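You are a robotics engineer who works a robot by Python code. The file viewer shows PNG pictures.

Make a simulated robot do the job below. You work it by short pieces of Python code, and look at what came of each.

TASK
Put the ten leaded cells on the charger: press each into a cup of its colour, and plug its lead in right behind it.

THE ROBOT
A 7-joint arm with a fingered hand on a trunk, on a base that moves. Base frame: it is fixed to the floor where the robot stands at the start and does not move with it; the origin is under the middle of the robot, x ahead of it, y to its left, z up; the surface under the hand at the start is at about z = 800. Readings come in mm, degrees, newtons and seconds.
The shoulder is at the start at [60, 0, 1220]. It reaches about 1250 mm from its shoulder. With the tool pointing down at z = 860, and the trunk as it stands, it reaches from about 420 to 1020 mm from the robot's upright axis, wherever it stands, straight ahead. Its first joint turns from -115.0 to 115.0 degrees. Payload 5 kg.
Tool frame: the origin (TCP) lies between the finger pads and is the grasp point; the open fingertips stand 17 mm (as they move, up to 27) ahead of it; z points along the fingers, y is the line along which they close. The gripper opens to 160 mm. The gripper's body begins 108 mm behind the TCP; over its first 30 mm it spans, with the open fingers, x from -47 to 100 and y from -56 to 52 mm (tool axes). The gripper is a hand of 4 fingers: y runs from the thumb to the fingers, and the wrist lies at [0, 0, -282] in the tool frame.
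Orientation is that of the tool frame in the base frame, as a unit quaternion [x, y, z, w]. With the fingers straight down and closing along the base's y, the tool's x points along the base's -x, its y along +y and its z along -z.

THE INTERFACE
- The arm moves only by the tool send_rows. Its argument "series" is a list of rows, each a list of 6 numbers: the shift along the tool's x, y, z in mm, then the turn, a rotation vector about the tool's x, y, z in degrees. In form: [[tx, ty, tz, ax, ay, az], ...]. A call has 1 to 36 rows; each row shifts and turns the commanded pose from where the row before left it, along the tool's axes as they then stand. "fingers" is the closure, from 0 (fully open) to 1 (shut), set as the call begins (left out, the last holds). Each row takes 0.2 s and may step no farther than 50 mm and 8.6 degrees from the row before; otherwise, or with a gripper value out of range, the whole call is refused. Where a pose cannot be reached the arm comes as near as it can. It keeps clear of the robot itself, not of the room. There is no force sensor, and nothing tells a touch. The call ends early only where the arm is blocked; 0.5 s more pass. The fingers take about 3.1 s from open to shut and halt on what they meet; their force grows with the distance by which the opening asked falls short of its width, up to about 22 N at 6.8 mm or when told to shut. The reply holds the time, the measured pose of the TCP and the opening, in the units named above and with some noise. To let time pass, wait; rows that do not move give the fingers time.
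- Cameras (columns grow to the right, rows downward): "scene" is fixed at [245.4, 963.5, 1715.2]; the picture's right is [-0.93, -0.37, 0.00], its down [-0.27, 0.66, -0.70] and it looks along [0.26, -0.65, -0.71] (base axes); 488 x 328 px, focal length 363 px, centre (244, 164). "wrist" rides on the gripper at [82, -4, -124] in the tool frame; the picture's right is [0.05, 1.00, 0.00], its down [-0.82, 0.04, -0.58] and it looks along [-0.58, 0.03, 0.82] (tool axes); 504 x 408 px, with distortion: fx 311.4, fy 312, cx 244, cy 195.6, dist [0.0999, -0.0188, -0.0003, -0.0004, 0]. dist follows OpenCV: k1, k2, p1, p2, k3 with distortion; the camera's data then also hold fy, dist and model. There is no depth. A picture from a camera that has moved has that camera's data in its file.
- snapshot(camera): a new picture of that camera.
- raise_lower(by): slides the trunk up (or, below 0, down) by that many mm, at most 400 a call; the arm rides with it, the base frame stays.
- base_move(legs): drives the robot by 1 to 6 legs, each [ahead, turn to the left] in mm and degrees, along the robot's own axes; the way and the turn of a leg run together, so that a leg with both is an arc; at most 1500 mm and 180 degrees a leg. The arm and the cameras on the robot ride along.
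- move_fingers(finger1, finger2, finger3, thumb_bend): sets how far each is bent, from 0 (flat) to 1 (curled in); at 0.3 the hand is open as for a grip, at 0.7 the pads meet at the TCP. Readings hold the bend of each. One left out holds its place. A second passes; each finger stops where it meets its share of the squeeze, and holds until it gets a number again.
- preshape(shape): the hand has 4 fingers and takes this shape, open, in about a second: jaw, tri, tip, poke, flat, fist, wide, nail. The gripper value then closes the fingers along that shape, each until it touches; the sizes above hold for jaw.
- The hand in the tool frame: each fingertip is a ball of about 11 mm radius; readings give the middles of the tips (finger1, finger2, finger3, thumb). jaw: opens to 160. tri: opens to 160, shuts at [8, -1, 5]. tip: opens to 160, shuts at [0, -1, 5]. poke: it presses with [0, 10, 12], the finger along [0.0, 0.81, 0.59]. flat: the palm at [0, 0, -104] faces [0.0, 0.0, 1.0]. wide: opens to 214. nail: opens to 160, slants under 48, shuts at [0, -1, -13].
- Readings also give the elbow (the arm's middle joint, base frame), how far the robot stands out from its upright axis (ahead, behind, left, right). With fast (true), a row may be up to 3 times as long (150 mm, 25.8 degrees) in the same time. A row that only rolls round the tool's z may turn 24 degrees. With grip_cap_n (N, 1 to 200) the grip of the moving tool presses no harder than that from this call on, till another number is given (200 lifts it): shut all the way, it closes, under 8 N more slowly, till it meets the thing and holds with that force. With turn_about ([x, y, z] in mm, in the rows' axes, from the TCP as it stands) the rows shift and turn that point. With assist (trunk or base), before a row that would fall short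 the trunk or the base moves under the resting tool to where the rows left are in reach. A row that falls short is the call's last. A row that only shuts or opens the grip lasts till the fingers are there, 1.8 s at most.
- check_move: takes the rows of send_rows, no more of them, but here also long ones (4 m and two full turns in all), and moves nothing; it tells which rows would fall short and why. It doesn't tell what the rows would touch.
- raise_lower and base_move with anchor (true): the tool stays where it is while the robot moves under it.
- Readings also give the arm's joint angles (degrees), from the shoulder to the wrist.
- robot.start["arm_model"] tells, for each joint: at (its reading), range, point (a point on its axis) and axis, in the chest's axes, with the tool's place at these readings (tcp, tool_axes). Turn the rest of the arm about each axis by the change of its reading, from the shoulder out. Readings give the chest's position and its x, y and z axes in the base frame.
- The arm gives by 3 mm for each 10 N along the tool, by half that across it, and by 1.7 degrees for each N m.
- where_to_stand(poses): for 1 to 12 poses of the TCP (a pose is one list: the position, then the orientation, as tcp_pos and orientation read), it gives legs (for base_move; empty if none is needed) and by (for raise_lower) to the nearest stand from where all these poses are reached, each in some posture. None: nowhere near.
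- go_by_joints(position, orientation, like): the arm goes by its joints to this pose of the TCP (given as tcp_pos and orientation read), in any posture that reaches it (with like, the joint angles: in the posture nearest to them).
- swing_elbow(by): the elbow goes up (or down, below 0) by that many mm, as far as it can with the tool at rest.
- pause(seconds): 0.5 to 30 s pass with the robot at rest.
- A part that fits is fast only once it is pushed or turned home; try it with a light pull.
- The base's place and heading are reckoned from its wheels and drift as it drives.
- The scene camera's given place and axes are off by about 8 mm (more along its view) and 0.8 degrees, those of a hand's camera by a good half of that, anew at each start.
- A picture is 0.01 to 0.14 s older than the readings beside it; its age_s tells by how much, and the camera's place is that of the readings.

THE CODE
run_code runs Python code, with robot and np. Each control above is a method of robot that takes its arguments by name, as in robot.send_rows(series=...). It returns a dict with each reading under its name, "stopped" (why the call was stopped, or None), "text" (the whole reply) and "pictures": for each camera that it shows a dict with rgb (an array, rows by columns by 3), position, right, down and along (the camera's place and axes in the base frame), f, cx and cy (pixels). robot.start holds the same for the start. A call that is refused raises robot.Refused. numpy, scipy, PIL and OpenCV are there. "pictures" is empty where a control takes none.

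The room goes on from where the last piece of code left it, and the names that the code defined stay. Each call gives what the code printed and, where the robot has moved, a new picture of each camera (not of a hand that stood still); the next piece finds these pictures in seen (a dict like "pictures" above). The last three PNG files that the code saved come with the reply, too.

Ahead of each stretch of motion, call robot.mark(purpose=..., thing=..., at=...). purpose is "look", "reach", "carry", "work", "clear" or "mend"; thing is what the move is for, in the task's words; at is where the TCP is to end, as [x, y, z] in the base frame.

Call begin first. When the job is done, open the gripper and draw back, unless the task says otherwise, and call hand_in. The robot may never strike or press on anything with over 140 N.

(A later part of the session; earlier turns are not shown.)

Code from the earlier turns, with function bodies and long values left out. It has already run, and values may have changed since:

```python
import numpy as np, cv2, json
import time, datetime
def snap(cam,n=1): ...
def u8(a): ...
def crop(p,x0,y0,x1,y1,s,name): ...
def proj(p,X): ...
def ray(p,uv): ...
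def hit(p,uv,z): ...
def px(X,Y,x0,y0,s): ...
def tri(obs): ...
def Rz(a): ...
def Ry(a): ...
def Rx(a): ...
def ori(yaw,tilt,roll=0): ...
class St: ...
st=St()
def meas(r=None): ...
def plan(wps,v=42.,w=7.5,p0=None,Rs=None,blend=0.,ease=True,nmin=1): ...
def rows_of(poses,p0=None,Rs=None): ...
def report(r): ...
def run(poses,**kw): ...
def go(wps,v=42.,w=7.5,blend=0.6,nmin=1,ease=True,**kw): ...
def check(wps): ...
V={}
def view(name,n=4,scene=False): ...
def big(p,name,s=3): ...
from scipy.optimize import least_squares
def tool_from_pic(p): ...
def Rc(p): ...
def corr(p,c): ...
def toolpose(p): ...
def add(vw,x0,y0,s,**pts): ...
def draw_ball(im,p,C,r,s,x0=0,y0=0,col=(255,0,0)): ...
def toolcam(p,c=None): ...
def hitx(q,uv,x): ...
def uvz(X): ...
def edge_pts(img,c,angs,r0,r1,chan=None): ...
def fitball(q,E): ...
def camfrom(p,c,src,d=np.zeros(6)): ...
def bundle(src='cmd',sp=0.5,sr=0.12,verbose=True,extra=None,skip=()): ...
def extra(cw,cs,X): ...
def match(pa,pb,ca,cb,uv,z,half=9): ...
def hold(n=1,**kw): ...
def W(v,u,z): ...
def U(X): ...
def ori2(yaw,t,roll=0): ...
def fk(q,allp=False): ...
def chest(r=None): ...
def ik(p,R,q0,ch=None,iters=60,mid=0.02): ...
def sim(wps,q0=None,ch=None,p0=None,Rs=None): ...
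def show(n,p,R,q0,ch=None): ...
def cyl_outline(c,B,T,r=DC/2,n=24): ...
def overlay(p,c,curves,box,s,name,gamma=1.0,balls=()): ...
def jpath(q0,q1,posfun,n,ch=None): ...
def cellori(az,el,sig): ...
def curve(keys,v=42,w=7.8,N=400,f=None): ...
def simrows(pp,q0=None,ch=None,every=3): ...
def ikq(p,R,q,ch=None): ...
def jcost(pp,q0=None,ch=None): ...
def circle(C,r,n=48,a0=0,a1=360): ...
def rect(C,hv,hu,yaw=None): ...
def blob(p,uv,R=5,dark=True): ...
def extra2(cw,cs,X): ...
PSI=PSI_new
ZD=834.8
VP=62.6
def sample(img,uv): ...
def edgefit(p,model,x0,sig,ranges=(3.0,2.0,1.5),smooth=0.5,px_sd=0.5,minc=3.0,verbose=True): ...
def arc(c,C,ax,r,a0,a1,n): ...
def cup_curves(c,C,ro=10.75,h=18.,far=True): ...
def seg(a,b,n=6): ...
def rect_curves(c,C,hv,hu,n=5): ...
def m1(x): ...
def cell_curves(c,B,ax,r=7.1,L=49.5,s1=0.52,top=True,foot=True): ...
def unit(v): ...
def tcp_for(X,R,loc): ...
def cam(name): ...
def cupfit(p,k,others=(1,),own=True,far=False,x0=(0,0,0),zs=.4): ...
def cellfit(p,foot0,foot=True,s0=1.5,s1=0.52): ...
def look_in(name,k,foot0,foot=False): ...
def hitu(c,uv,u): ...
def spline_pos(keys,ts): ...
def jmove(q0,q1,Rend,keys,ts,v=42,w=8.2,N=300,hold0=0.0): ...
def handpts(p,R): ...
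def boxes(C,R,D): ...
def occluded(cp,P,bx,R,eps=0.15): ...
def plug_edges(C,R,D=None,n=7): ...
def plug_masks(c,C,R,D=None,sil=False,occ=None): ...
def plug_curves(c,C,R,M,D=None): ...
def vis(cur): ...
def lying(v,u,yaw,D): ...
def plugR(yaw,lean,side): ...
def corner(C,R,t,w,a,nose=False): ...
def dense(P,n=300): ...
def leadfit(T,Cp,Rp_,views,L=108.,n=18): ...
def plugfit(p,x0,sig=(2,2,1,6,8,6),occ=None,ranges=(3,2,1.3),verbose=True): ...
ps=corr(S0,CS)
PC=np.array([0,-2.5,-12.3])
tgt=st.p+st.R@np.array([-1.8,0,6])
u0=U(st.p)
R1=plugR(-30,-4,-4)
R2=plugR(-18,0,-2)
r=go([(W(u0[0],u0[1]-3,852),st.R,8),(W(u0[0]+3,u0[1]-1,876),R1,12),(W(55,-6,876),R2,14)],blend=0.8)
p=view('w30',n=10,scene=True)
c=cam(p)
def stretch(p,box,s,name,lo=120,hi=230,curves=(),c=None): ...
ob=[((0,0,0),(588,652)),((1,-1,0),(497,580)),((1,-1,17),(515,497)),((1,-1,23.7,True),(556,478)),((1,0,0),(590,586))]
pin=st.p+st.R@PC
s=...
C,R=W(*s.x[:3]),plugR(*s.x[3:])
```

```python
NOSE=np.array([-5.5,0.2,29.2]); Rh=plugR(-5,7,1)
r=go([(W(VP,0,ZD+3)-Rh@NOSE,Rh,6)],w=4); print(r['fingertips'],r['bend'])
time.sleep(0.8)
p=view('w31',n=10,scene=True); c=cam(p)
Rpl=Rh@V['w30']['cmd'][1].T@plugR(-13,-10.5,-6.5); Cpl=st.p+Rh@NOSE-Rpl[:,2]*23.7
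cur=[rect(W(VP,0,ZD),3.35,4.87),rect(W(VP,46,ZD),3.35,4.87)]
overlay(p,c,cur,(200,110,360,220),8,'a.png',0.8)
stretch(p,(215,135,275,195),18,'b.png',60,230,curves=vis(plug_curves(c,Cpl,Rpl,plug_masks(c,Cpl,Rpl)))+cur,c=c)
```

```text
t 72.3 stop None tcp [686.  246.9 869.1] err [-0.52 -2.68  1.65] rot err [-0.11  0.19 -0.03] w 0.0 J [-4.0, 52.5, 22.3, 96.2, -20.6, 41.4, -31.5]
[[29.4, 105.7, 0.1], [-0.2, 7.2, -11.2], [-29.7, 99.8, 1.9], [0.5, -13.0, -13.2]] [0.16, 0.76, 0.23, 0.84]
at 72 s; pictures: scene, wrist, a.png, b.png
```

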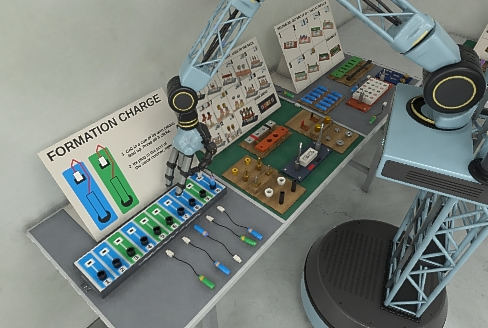

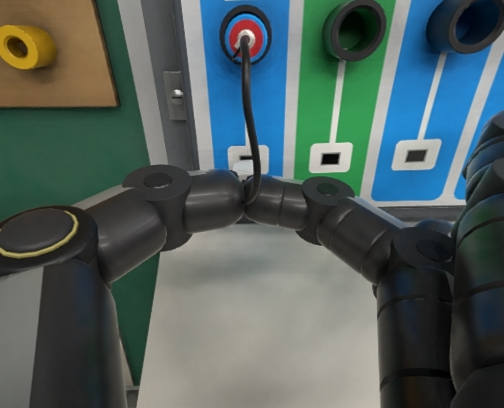

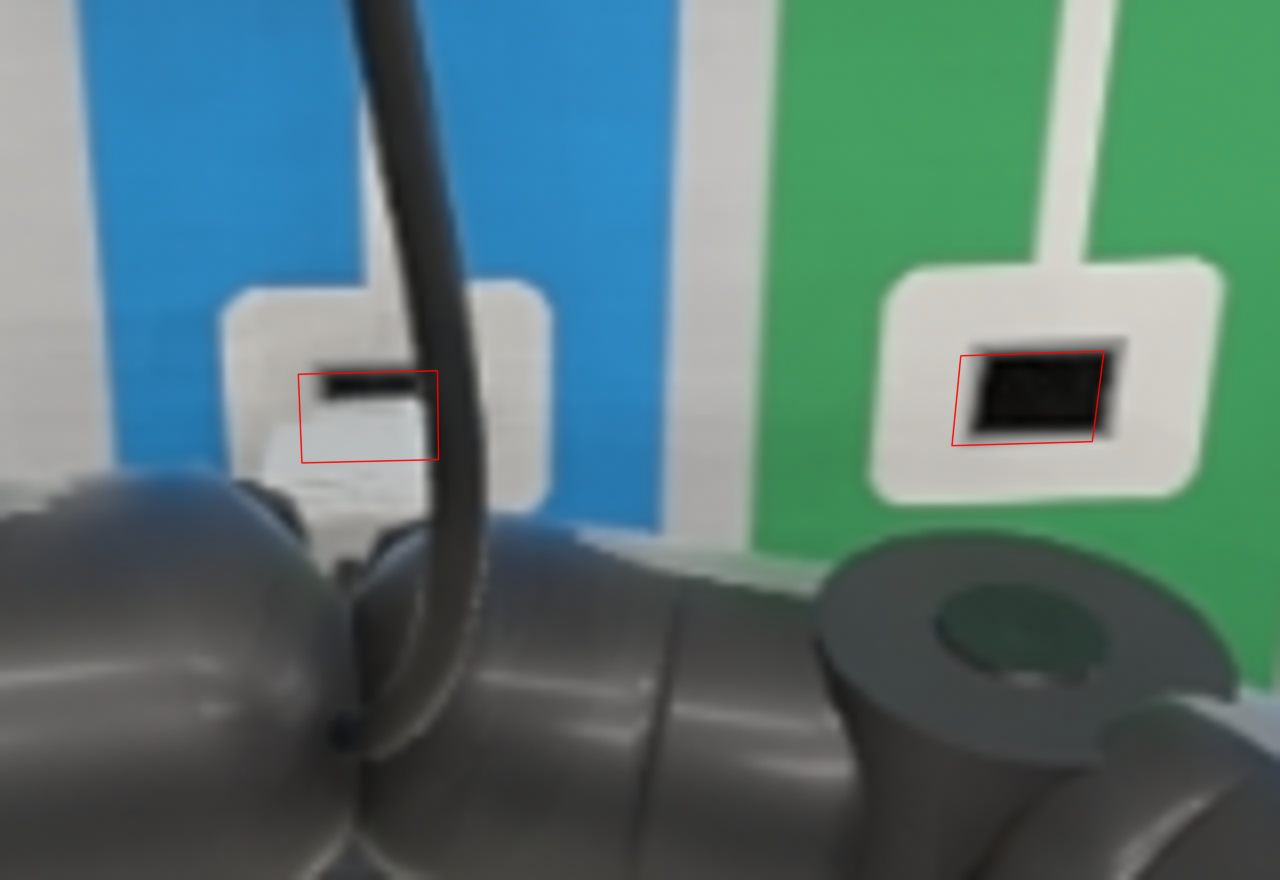

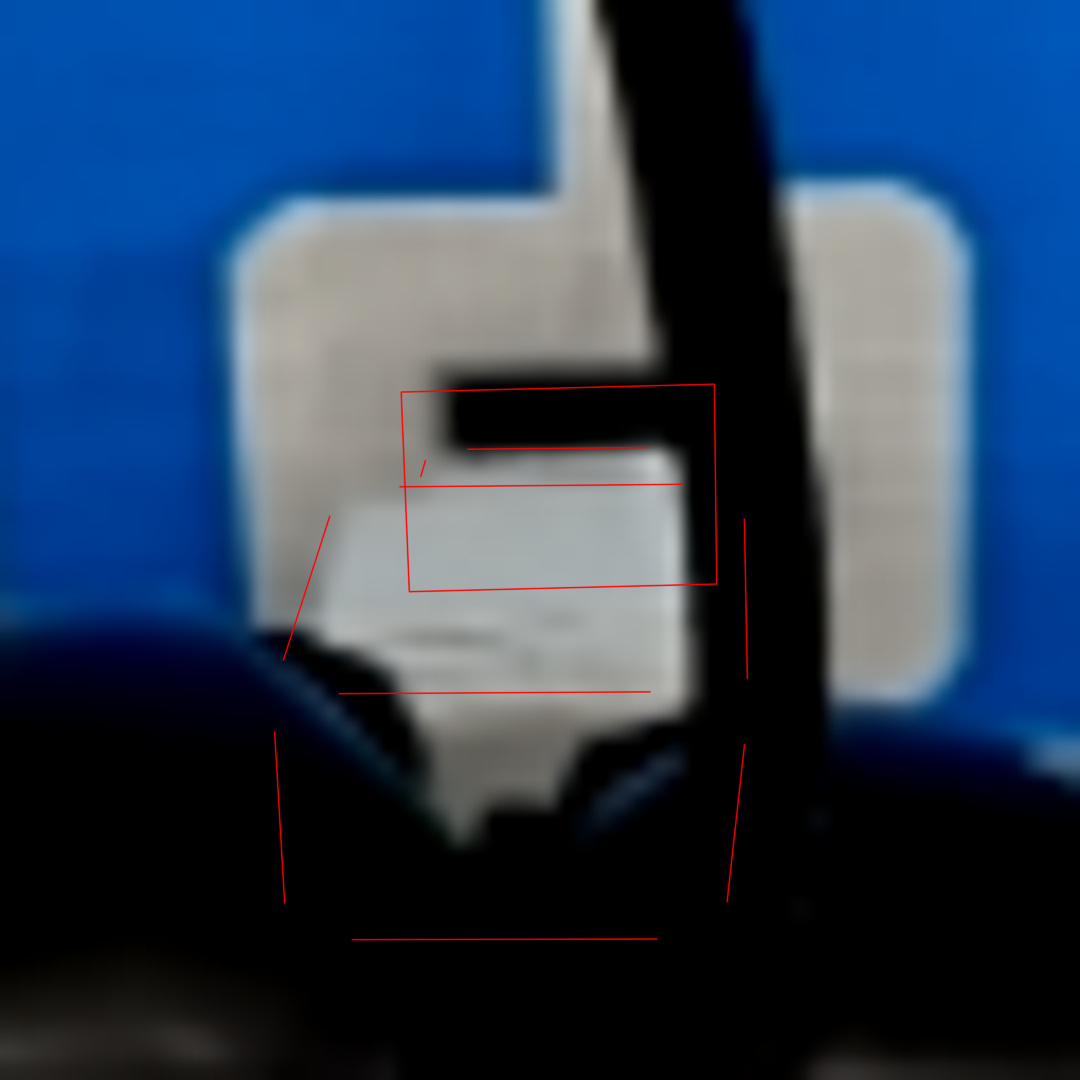

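```python
robot.mark(purpose='work',thing='plug into port 10',at=list(map(float,st.p+[0,0,-15])))
dv=Rz(PSI)@np.array([-0.7,1.1,0])
r=go([(st.p+dv+[0,0,-1],Rh,1.5),(st.p+dv+[0,0,-7.5],Rh,2.2)],blend=0.2); print(r['fingertips'],r['bend'])
time.sleep(0.6)
p=view('w32',n=10,scene=True); c=cam(p)
Cpl=st.p+Rh@NOSE-Rpl[:,2]*23.7
overlay(p,c,cur,(200,110,360,220),8,'a.png',0.8)
stretch(p,(215,135,275,195),18,'b.png',60,230,curves=vis(plug_curves(c,Cpl,Rpl,plug_masks(c,Cpl,Rpl)))+cur,c=c)
```

```text
t 73.8 stop None tcp [687.  252.1 862.6] err [0.8  1.26 2.65] rot err [-0.12  0.19  0.08] w 0.0 J [-4.3, 53.0, 22.1, 96.0, -20.7, 41.0, -31.3]
[[29.4, 105.7, 0.1], [0.3, 5.7, -12.1], [-29.7, 99.8, 1.9], [-0.1, -12.2, -13.2]] [0.16, 0.76, 0.23, 0.84]
at 74 s; pictures: scene, wrist, a.png, b.png
```

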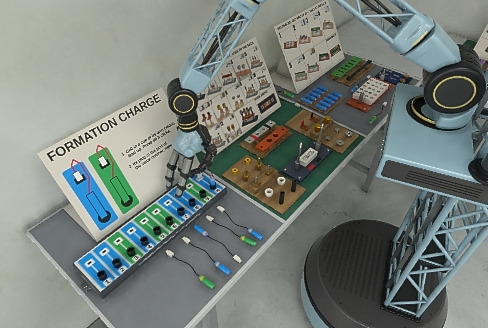

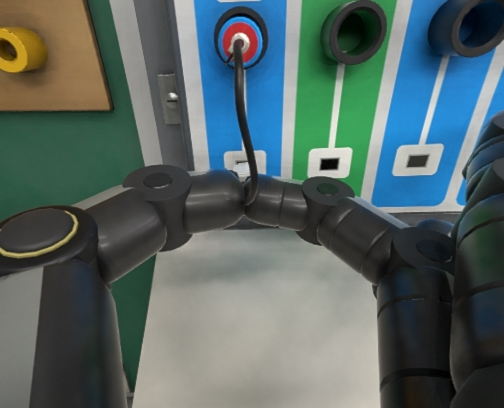

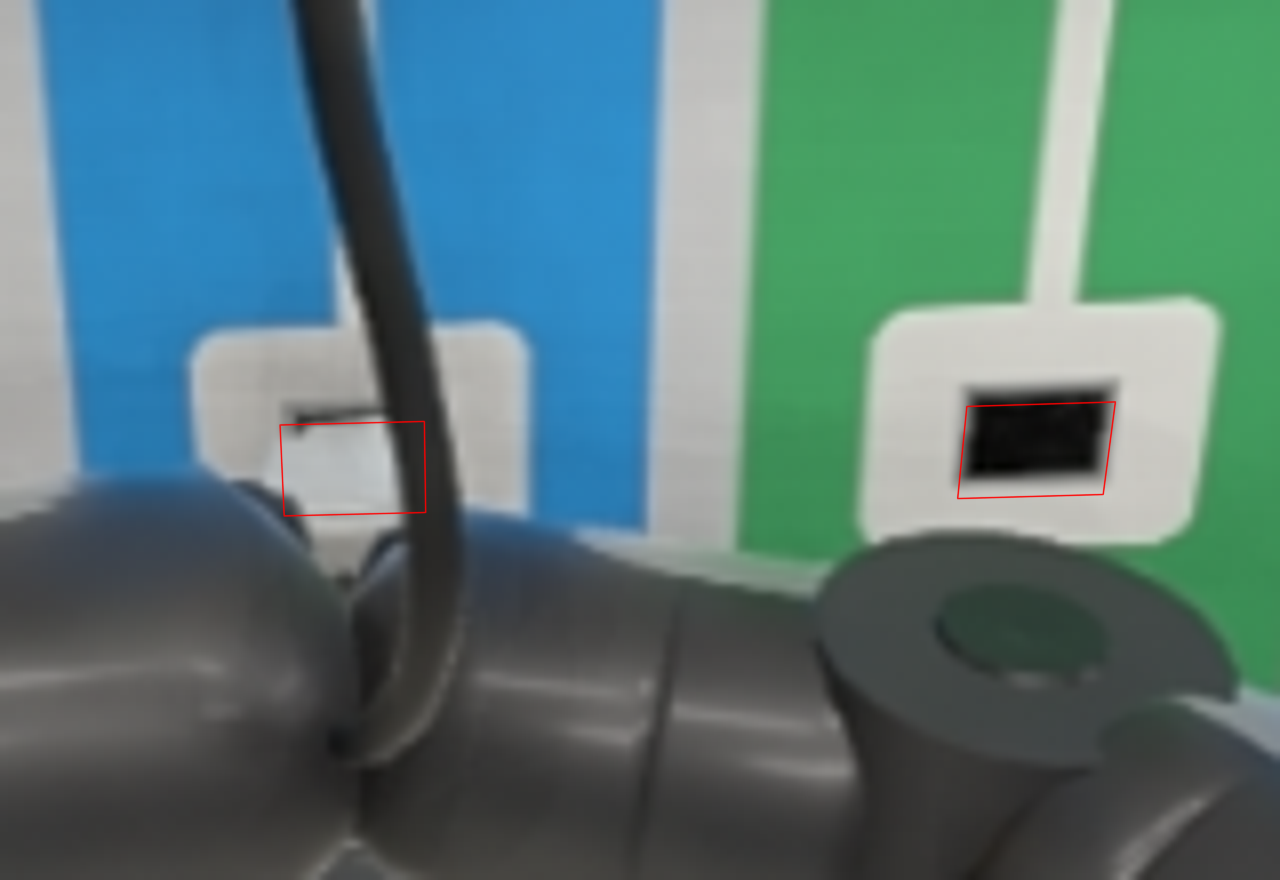

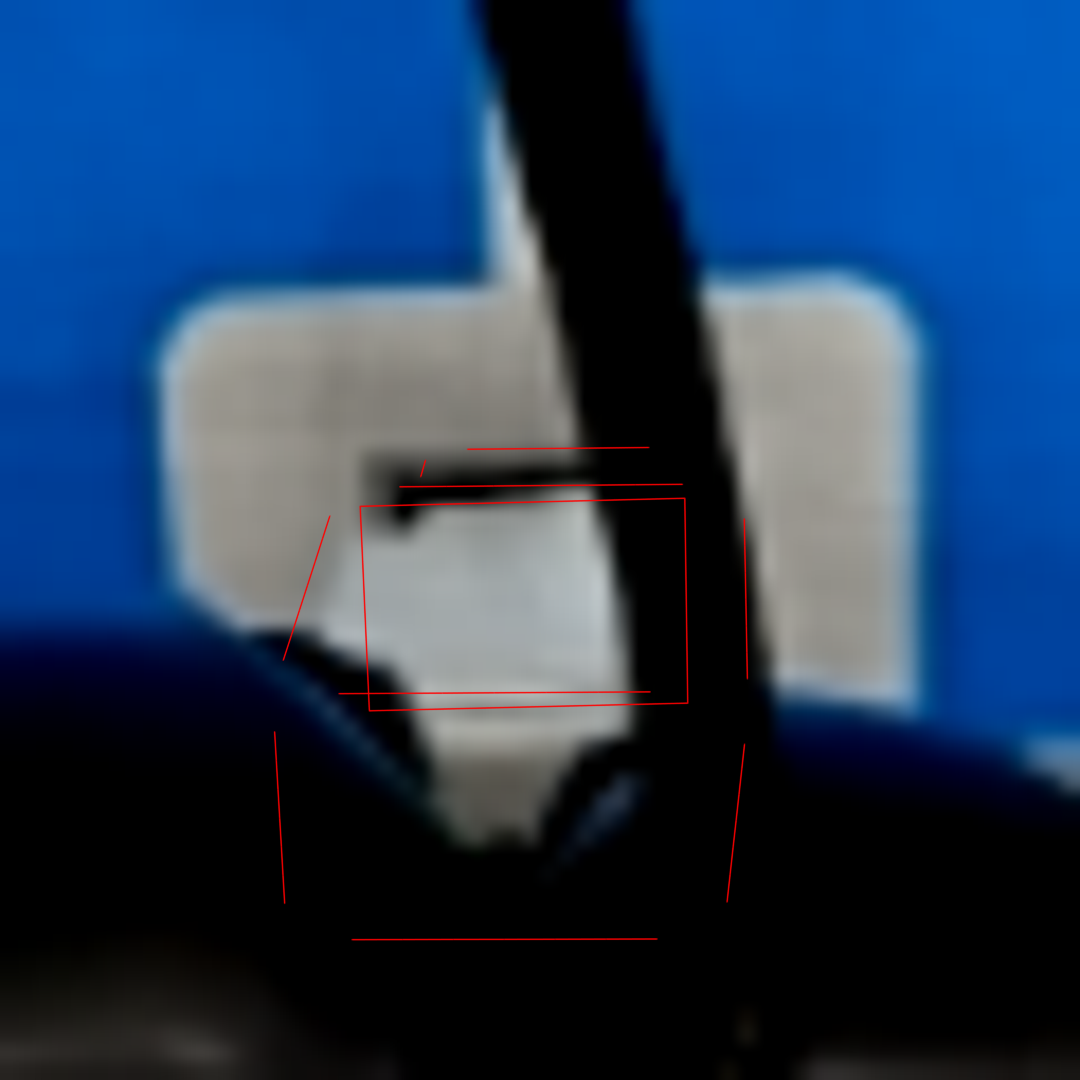

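```python
dv=Rz(PSI)@np.array([-0.7,-1.0,0])
r=go([(st.p+[0,0,3],Rh,2),(st.p+dv+[0,0,3.5],Rh,1.5)],blend=0.2); print(r['fingertips'],r['bend'])
time.sleep(0.6)
p=view('w33',n=10,scene=True); c=cam(p)
overlay(p,c,cur,(200,110,360,220),8,'a.png',0.8)
stretch(p,(215,135,275,195),18,'b.png',20,230)
```

```text
t 74.7 stop None tcp [685.4 250.8 865.8] err [0.18 0.69 2.35] rot err [-0.12  0.19  0.08] w 0.0 J [-4.3, 52.7, 22.2, 96.3, -20.6, 41.1, -31.3]
[[29.4, 105.7, 0.1], [-0.6, 7.3, -12.1], [-29.7, 99.8, 1.9], [-0.1, -13.3, -13.4]] [0.16, 0.76, 0.23, 0.84]
at 75 s; pictures: scene, wrist, a.png, b.png
```

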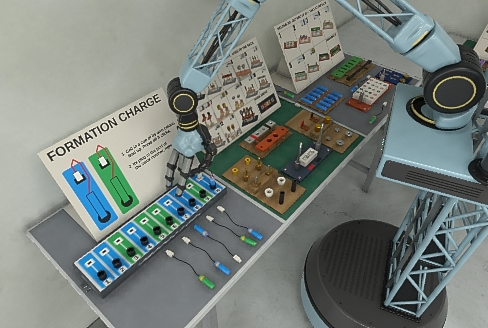

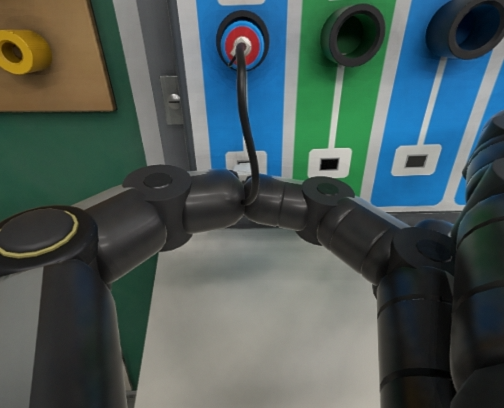

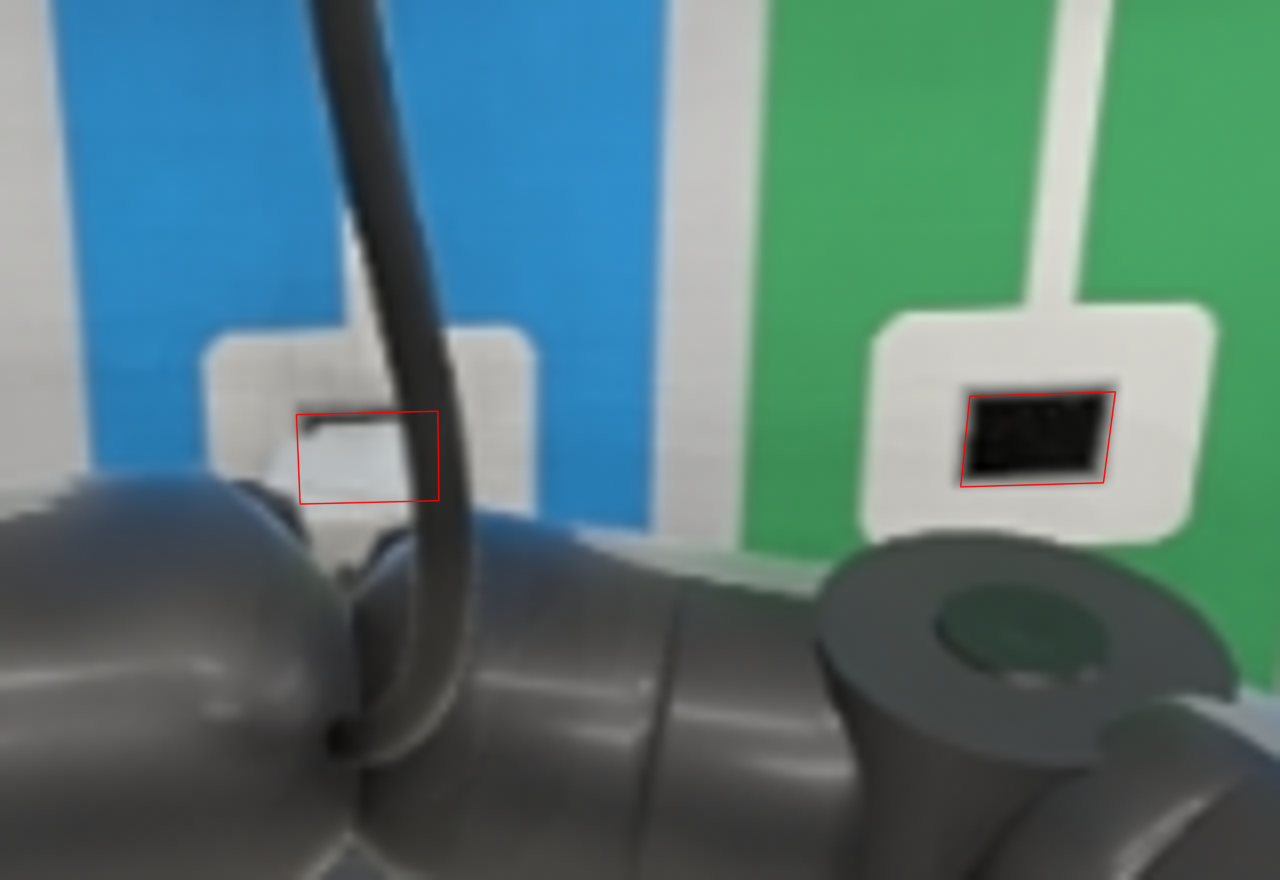

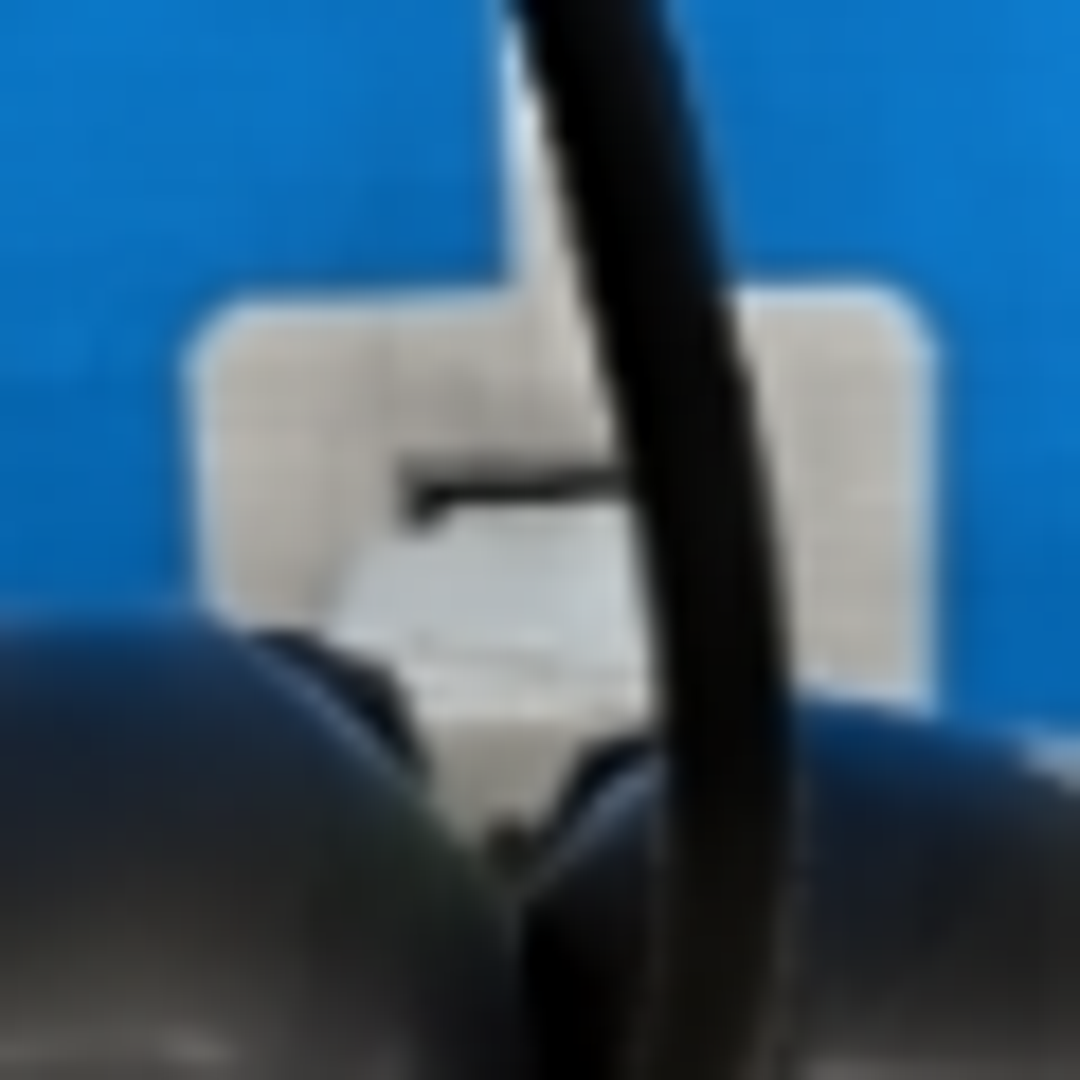

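```python
dv=Rz(PSI)@np.array([0.6,0,0])
r=go([(st.p+dv+[0,0,2.2],Rh,2)],blend=0.2)
time.sleep(0.8)
p=view('w34',n=10,scene=True); c=cam(p)
stretch(p,(215,135,275,195),18,'b.png',20,230)
def portfit(p,k,others=(1,),x0=(0,0,0),zs=0.5):
    c=cam(p)
    def m(x):
        out=[]
        for j in others: out+=rect_curves(c,W(*(x+[VP,46*(k+j),ZD])),3.3,4.85)+rect_curves(c,W(*(x+[VP,46*(k+j),ZD])),8.6,11.3)
        return out
    x=edgefit(p,m,x0,[2,2,zs],ranges=(3,2,1.5)); return x,[X for _,X,_,_ in m(x)]
for n in ('w31','w32','w33','w34'): x,cu=portfit(V[n],0,(1,2),zs=3)
overlay(p,c,cu+[rect(W(*(x+[VP,0,ZD])),2.5,4)],(200,110,460,220),6,'a.png',0.8)
```

```text
t 75.5 stop None tcp [686.5 250.5 866.1] err [0.7  0.58 0.45] rot err [-0.12  0.19  0.08] w 0.0 J [-4.2, 52.6, 22.2, 96.3, -20.5, 41.2, -31.4]
fit [-0.29  1.31 -1.12] sd [0.16 0.16 0.34] rms 0.51 n 78 / 80
fit [-0.29  0.54 -2.72] sd [0.16 0.15 0.32] rms 0.52 n 76 / 80
fit [ 0.22  0.21 -1.82] sd [0.16 0.15 0.33] rms 0.48 n 74 / 80
fit [-0.1   0.57 -1.83] sd [0.16 0.15 0.33] rms 0.43 n 75 / 80
at 76 s; pictures: scene, wrist, b.png, a.png
```

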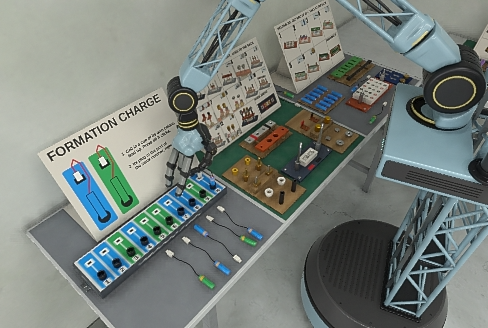

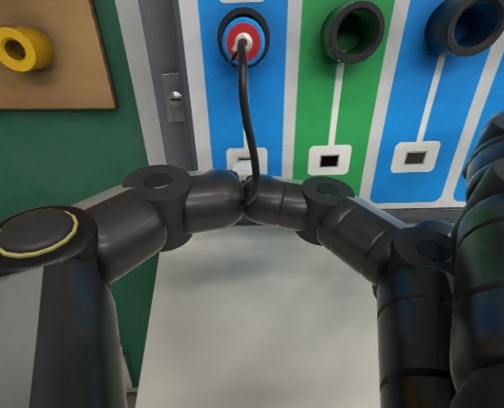

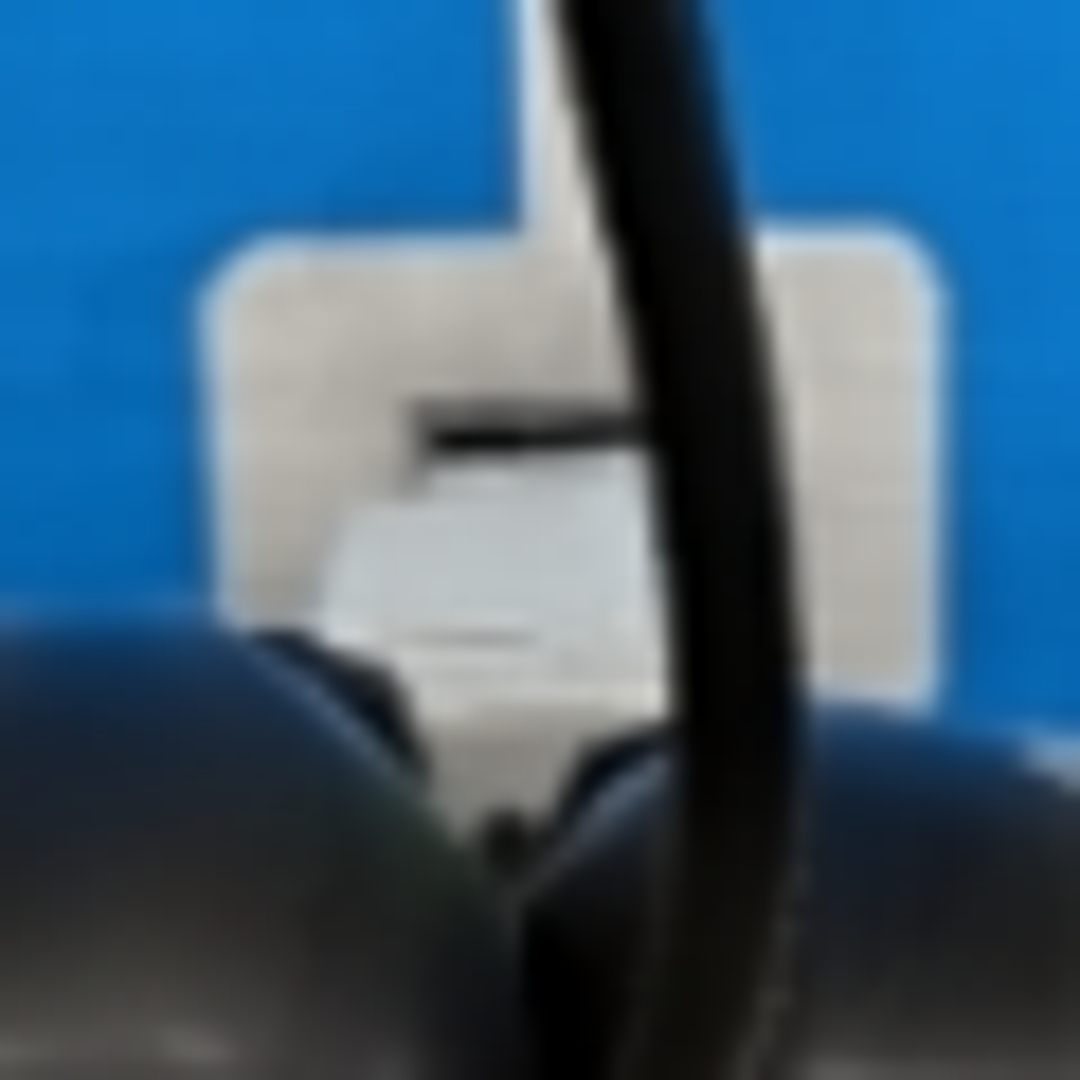

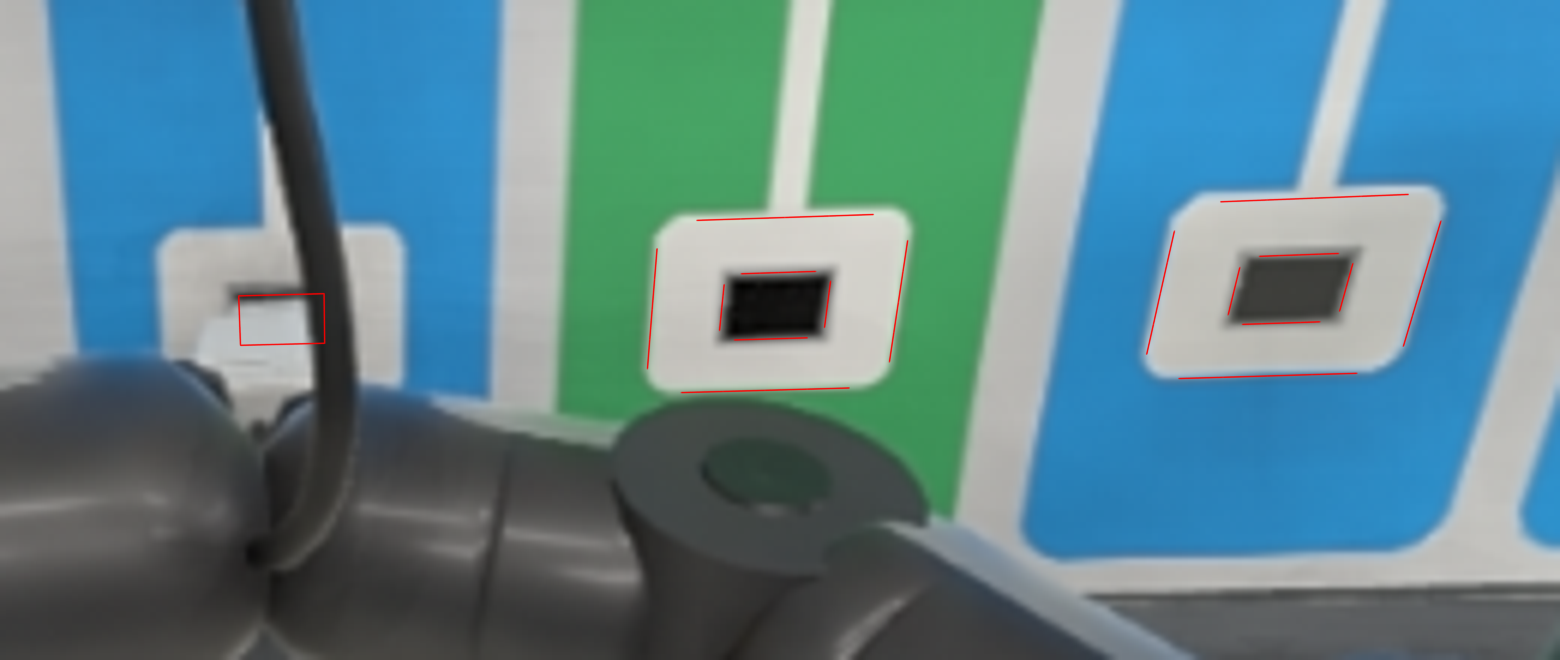

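```python
dv=Rz(PSI)@np.array([-0.1,0.1,0])
r=go([(st.p+dv+[0,0,-10],Rh,2)],blend=0.2); print(r['fingertips'],r['bend'])
time.sleep(0.6)
p=view('w35',n=10,scene=True); c=cam(p)
stretch(p,(215,140,275,200),18,'b.png',20,230)
x,cu=portfit(p,0,(1,2),x0=(0,.5,-2),zs=3); print('true tcp z',st.p[2]-x[2])
overlay(p,c,cu+[rect(W(*(x+[VP,0,ZD])),2.5,4)],(200,110,460,220),6,'a.png',0.8)
```

```text
t 77.2 stop None tcp [685.8 249.4 859.3] err [ 0.07 -0.65  3.65] rot err [-0.12  0.19  0.08] w 0.0 J [-4.3, 53.3, 21.9, 96.1, -20.8, 40.7, -31.3]
[[29.4, 105.7, 0.1], [-0.3, 6.4, -12.0], [-29.7, 99.8, 1.9], [0.4, -12.0, -12.8]] [0.16, 0.76, 0.23, 0.84]
fit [-0.55  1.47 -3.4 ] sd [0.16 0.15 0.31] rms 0.56 n 75 / 80
true tcp z 859.0481828951232
at 77 s; pictures: scene, wrist, b.png, a.png
```

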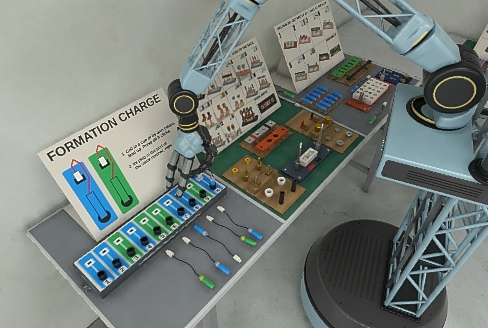

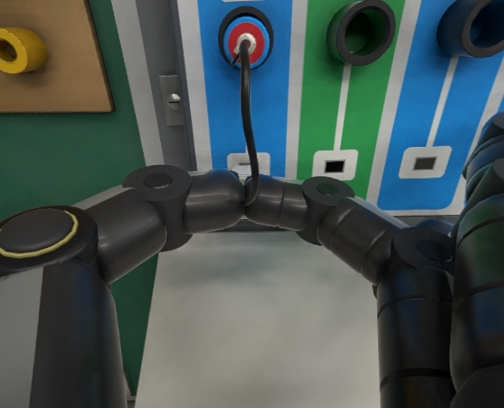

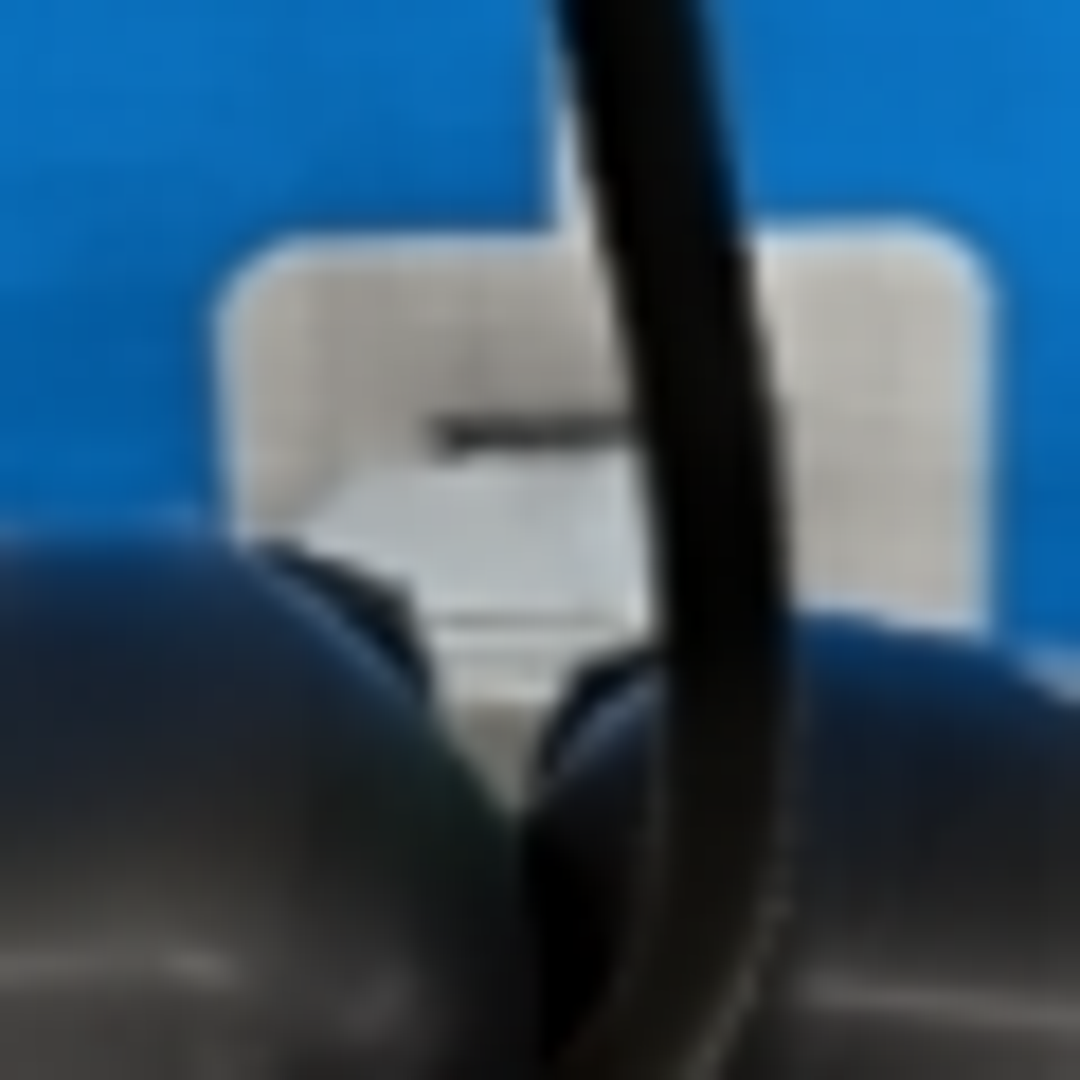

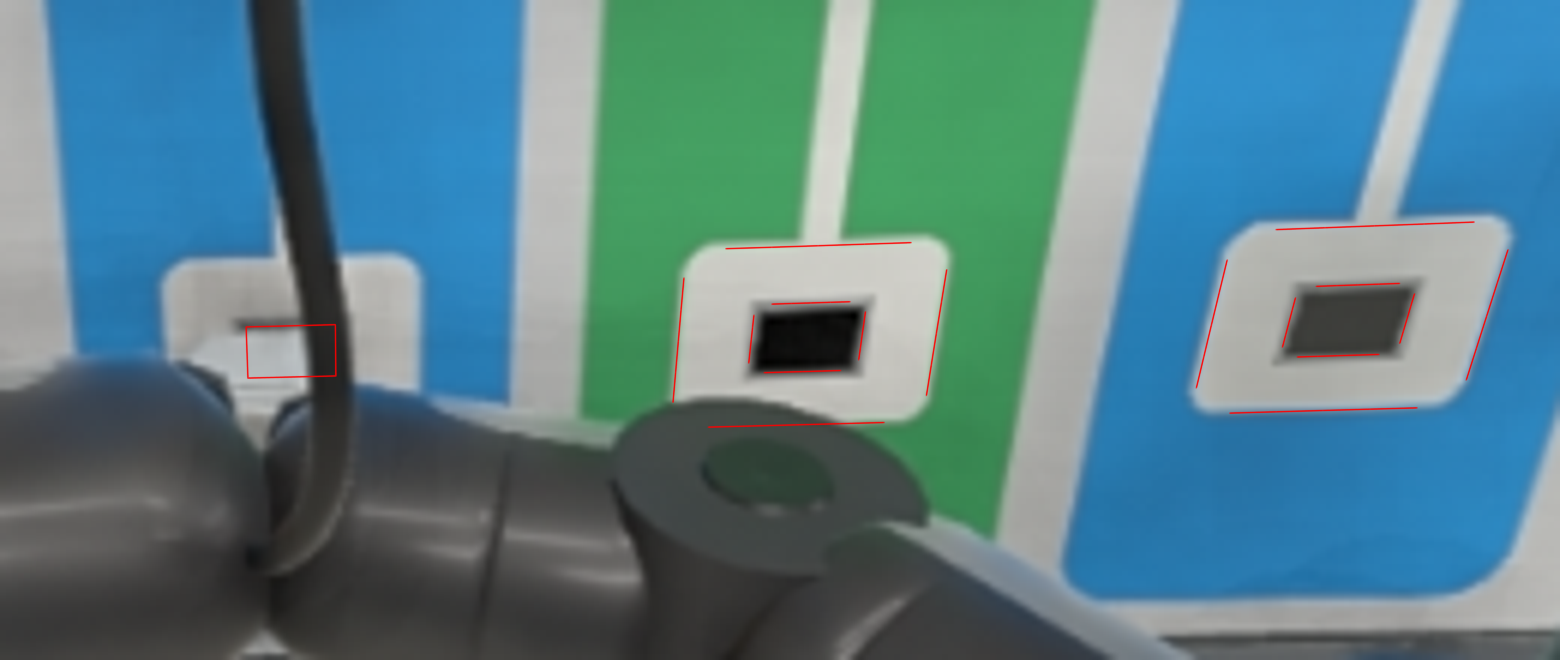

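```python
dv=Rz(PSI)@np.array([-0.3,1.0,0])
r=go([(st.p+dv+[0,0,-1],Rh,1.5),(st.p+dv+[0,0,-6],Rh,1.7)],blend=0.2); print(r['fingertips'],r['bend'])
time.sleep(0.6)
p=view('w36',n=10,scene=True); c=cam(p)
stretch(p,(215,140,275,200),18,'b.png',20,230)
x,cu=portfit(p,0,(1,2),x0=(0,1,-3),zs=3); print('true tcp z',st.p[2]-x[2])
overlay(p,c,cu+[rect(W(*(x+[VP,0,ZD])),2.5,4)],(200,110,460,220),6,'a.png',0.8); crop(p['scene'],180,150,230,195,20,'c.png')
```

```text
t 78.7 stop None tcp [685.9 251.4 853.6] err [0.14 0.31 3.95] rot err [-0.14  0.08  0.08] w 0.0 J [-4.6, 53.7, 21.7, 96.0, -20.9, 40.3, -31.1]
[[29.4, 105.7, 0.1], [-0.1, 6.7, -11.7], [-29.7, 99.8, 1.9], [-0.5, -12.0, -14.5]] [0.16, 0.76, 0.23, 0.85]
fit [ 0.28  1.75 -4.19] sd [0.18 0.18 0.34] rms 0.61 n 72 / 80
true tcp z 853.8453108104944
at 79 s; pictures: scene, wrist, b.png, a.png, c.png
```

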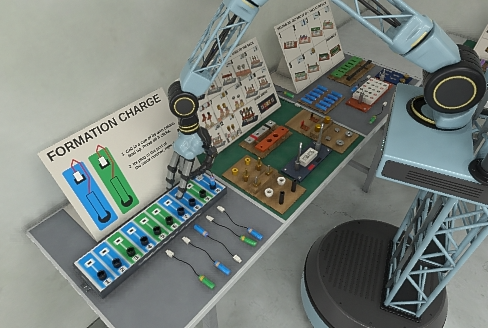

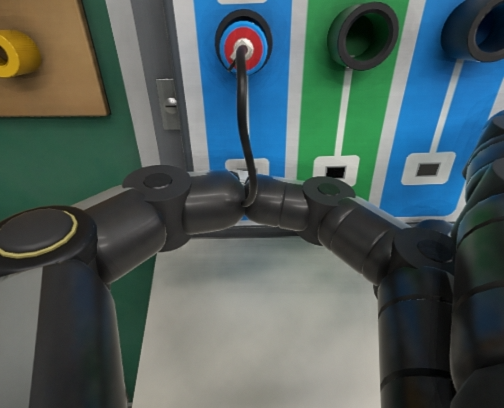

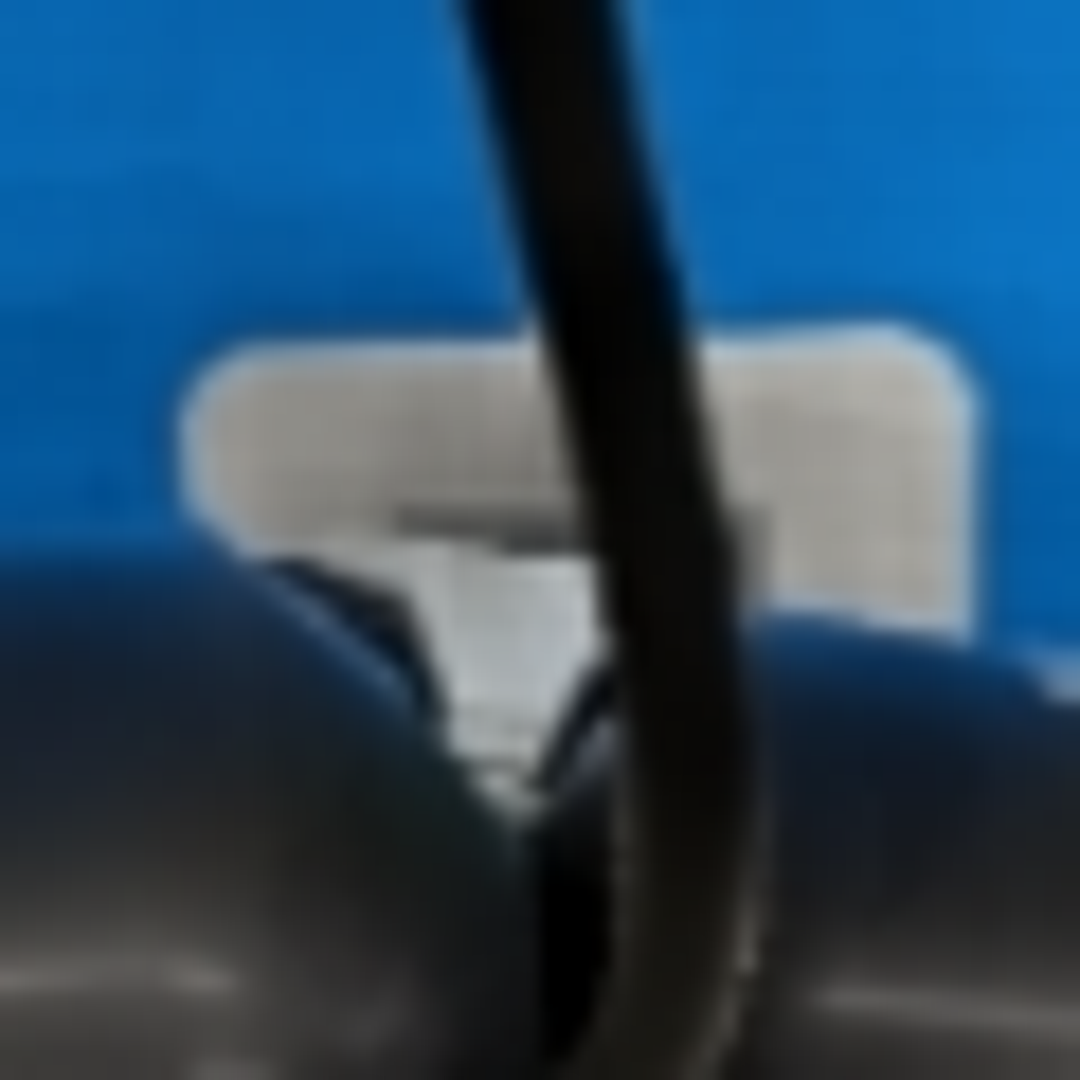

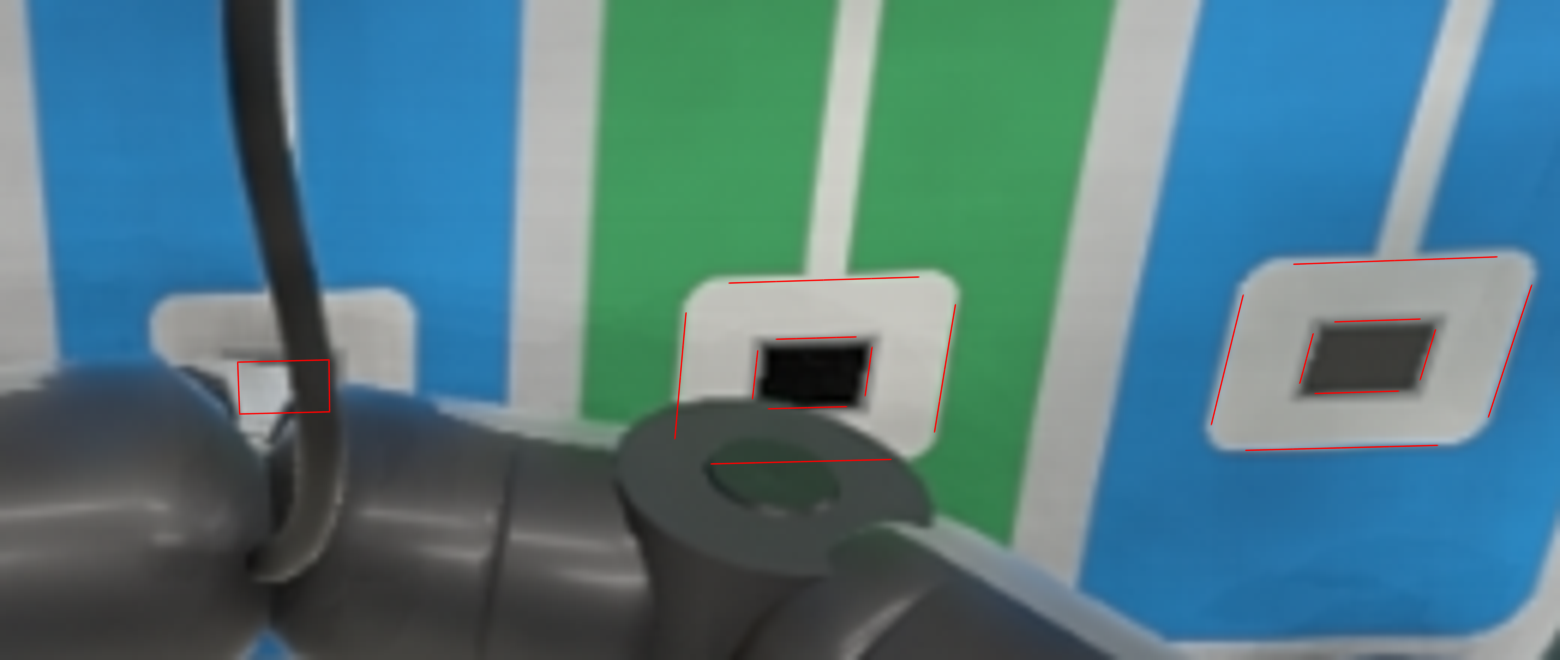

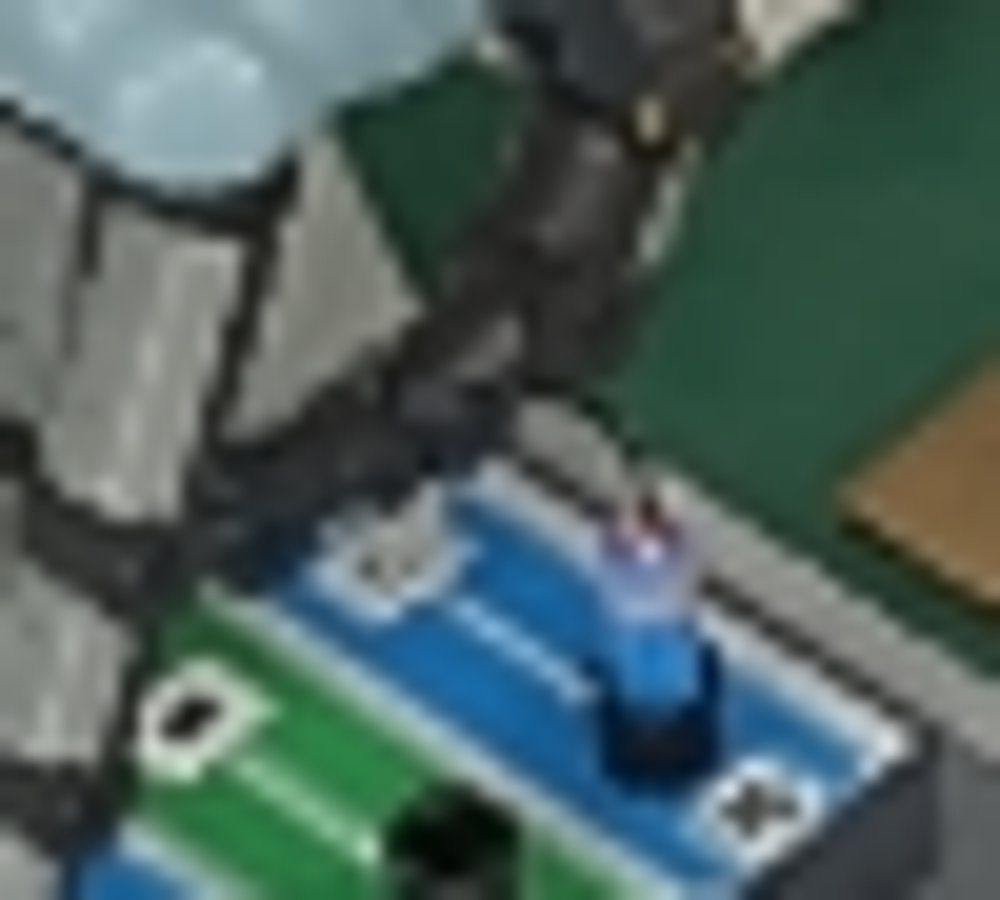

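```python
robot.mark(purpose='mend',thing='plug of cell 10 (leaning in the port)',at=list(map(float,st.p+[0,0,12])))
r=go([(st.p+[0,0,11],Rh,3)],blend=0.2); print(r['fingertips'],r['bend'])
time.sleep(0.6)
p=view('w37',n=10,scene=True); c=cam(p)
stretch(p,(215,135,275,195),18,'b.png',20,230)
x,cu=portfit(p,0,(1,2),x0=(0,1,-2),zs=3); print('true tcp z',st.p[2]-x[2])
crop(p['scene'],180,150,230,195,20,'c.png')
stretch(V['w26'],(290,125,350,175),18,'a.png',0,230)
```

```text
t 80.3 stop None tcp [684.6 250.7 861. ] err [-1.16 -0.39  0.35] rot err [-0.12  0.19  0.08] w 0.0 J [-4.3, 53.0, 22.0, 96.3, -20.6, 40.7, -31.3]
[[29.4, 105.7, 0.1], [-0.1, 6.7, -11.7], [-29.7, 99.8, 1.9], [0.8, -13.6, -12.4]] [0.16, 0.76, 0.23, 0.84]
fit [ 0.48  1.9  -0.59] sd [0.16 0.16 0.33] rms 0.52 n 72 / 80
true tcp z 861.2399882438917
at 80 s; pictures: scene, wrist, b.png, c.png, a.png
```

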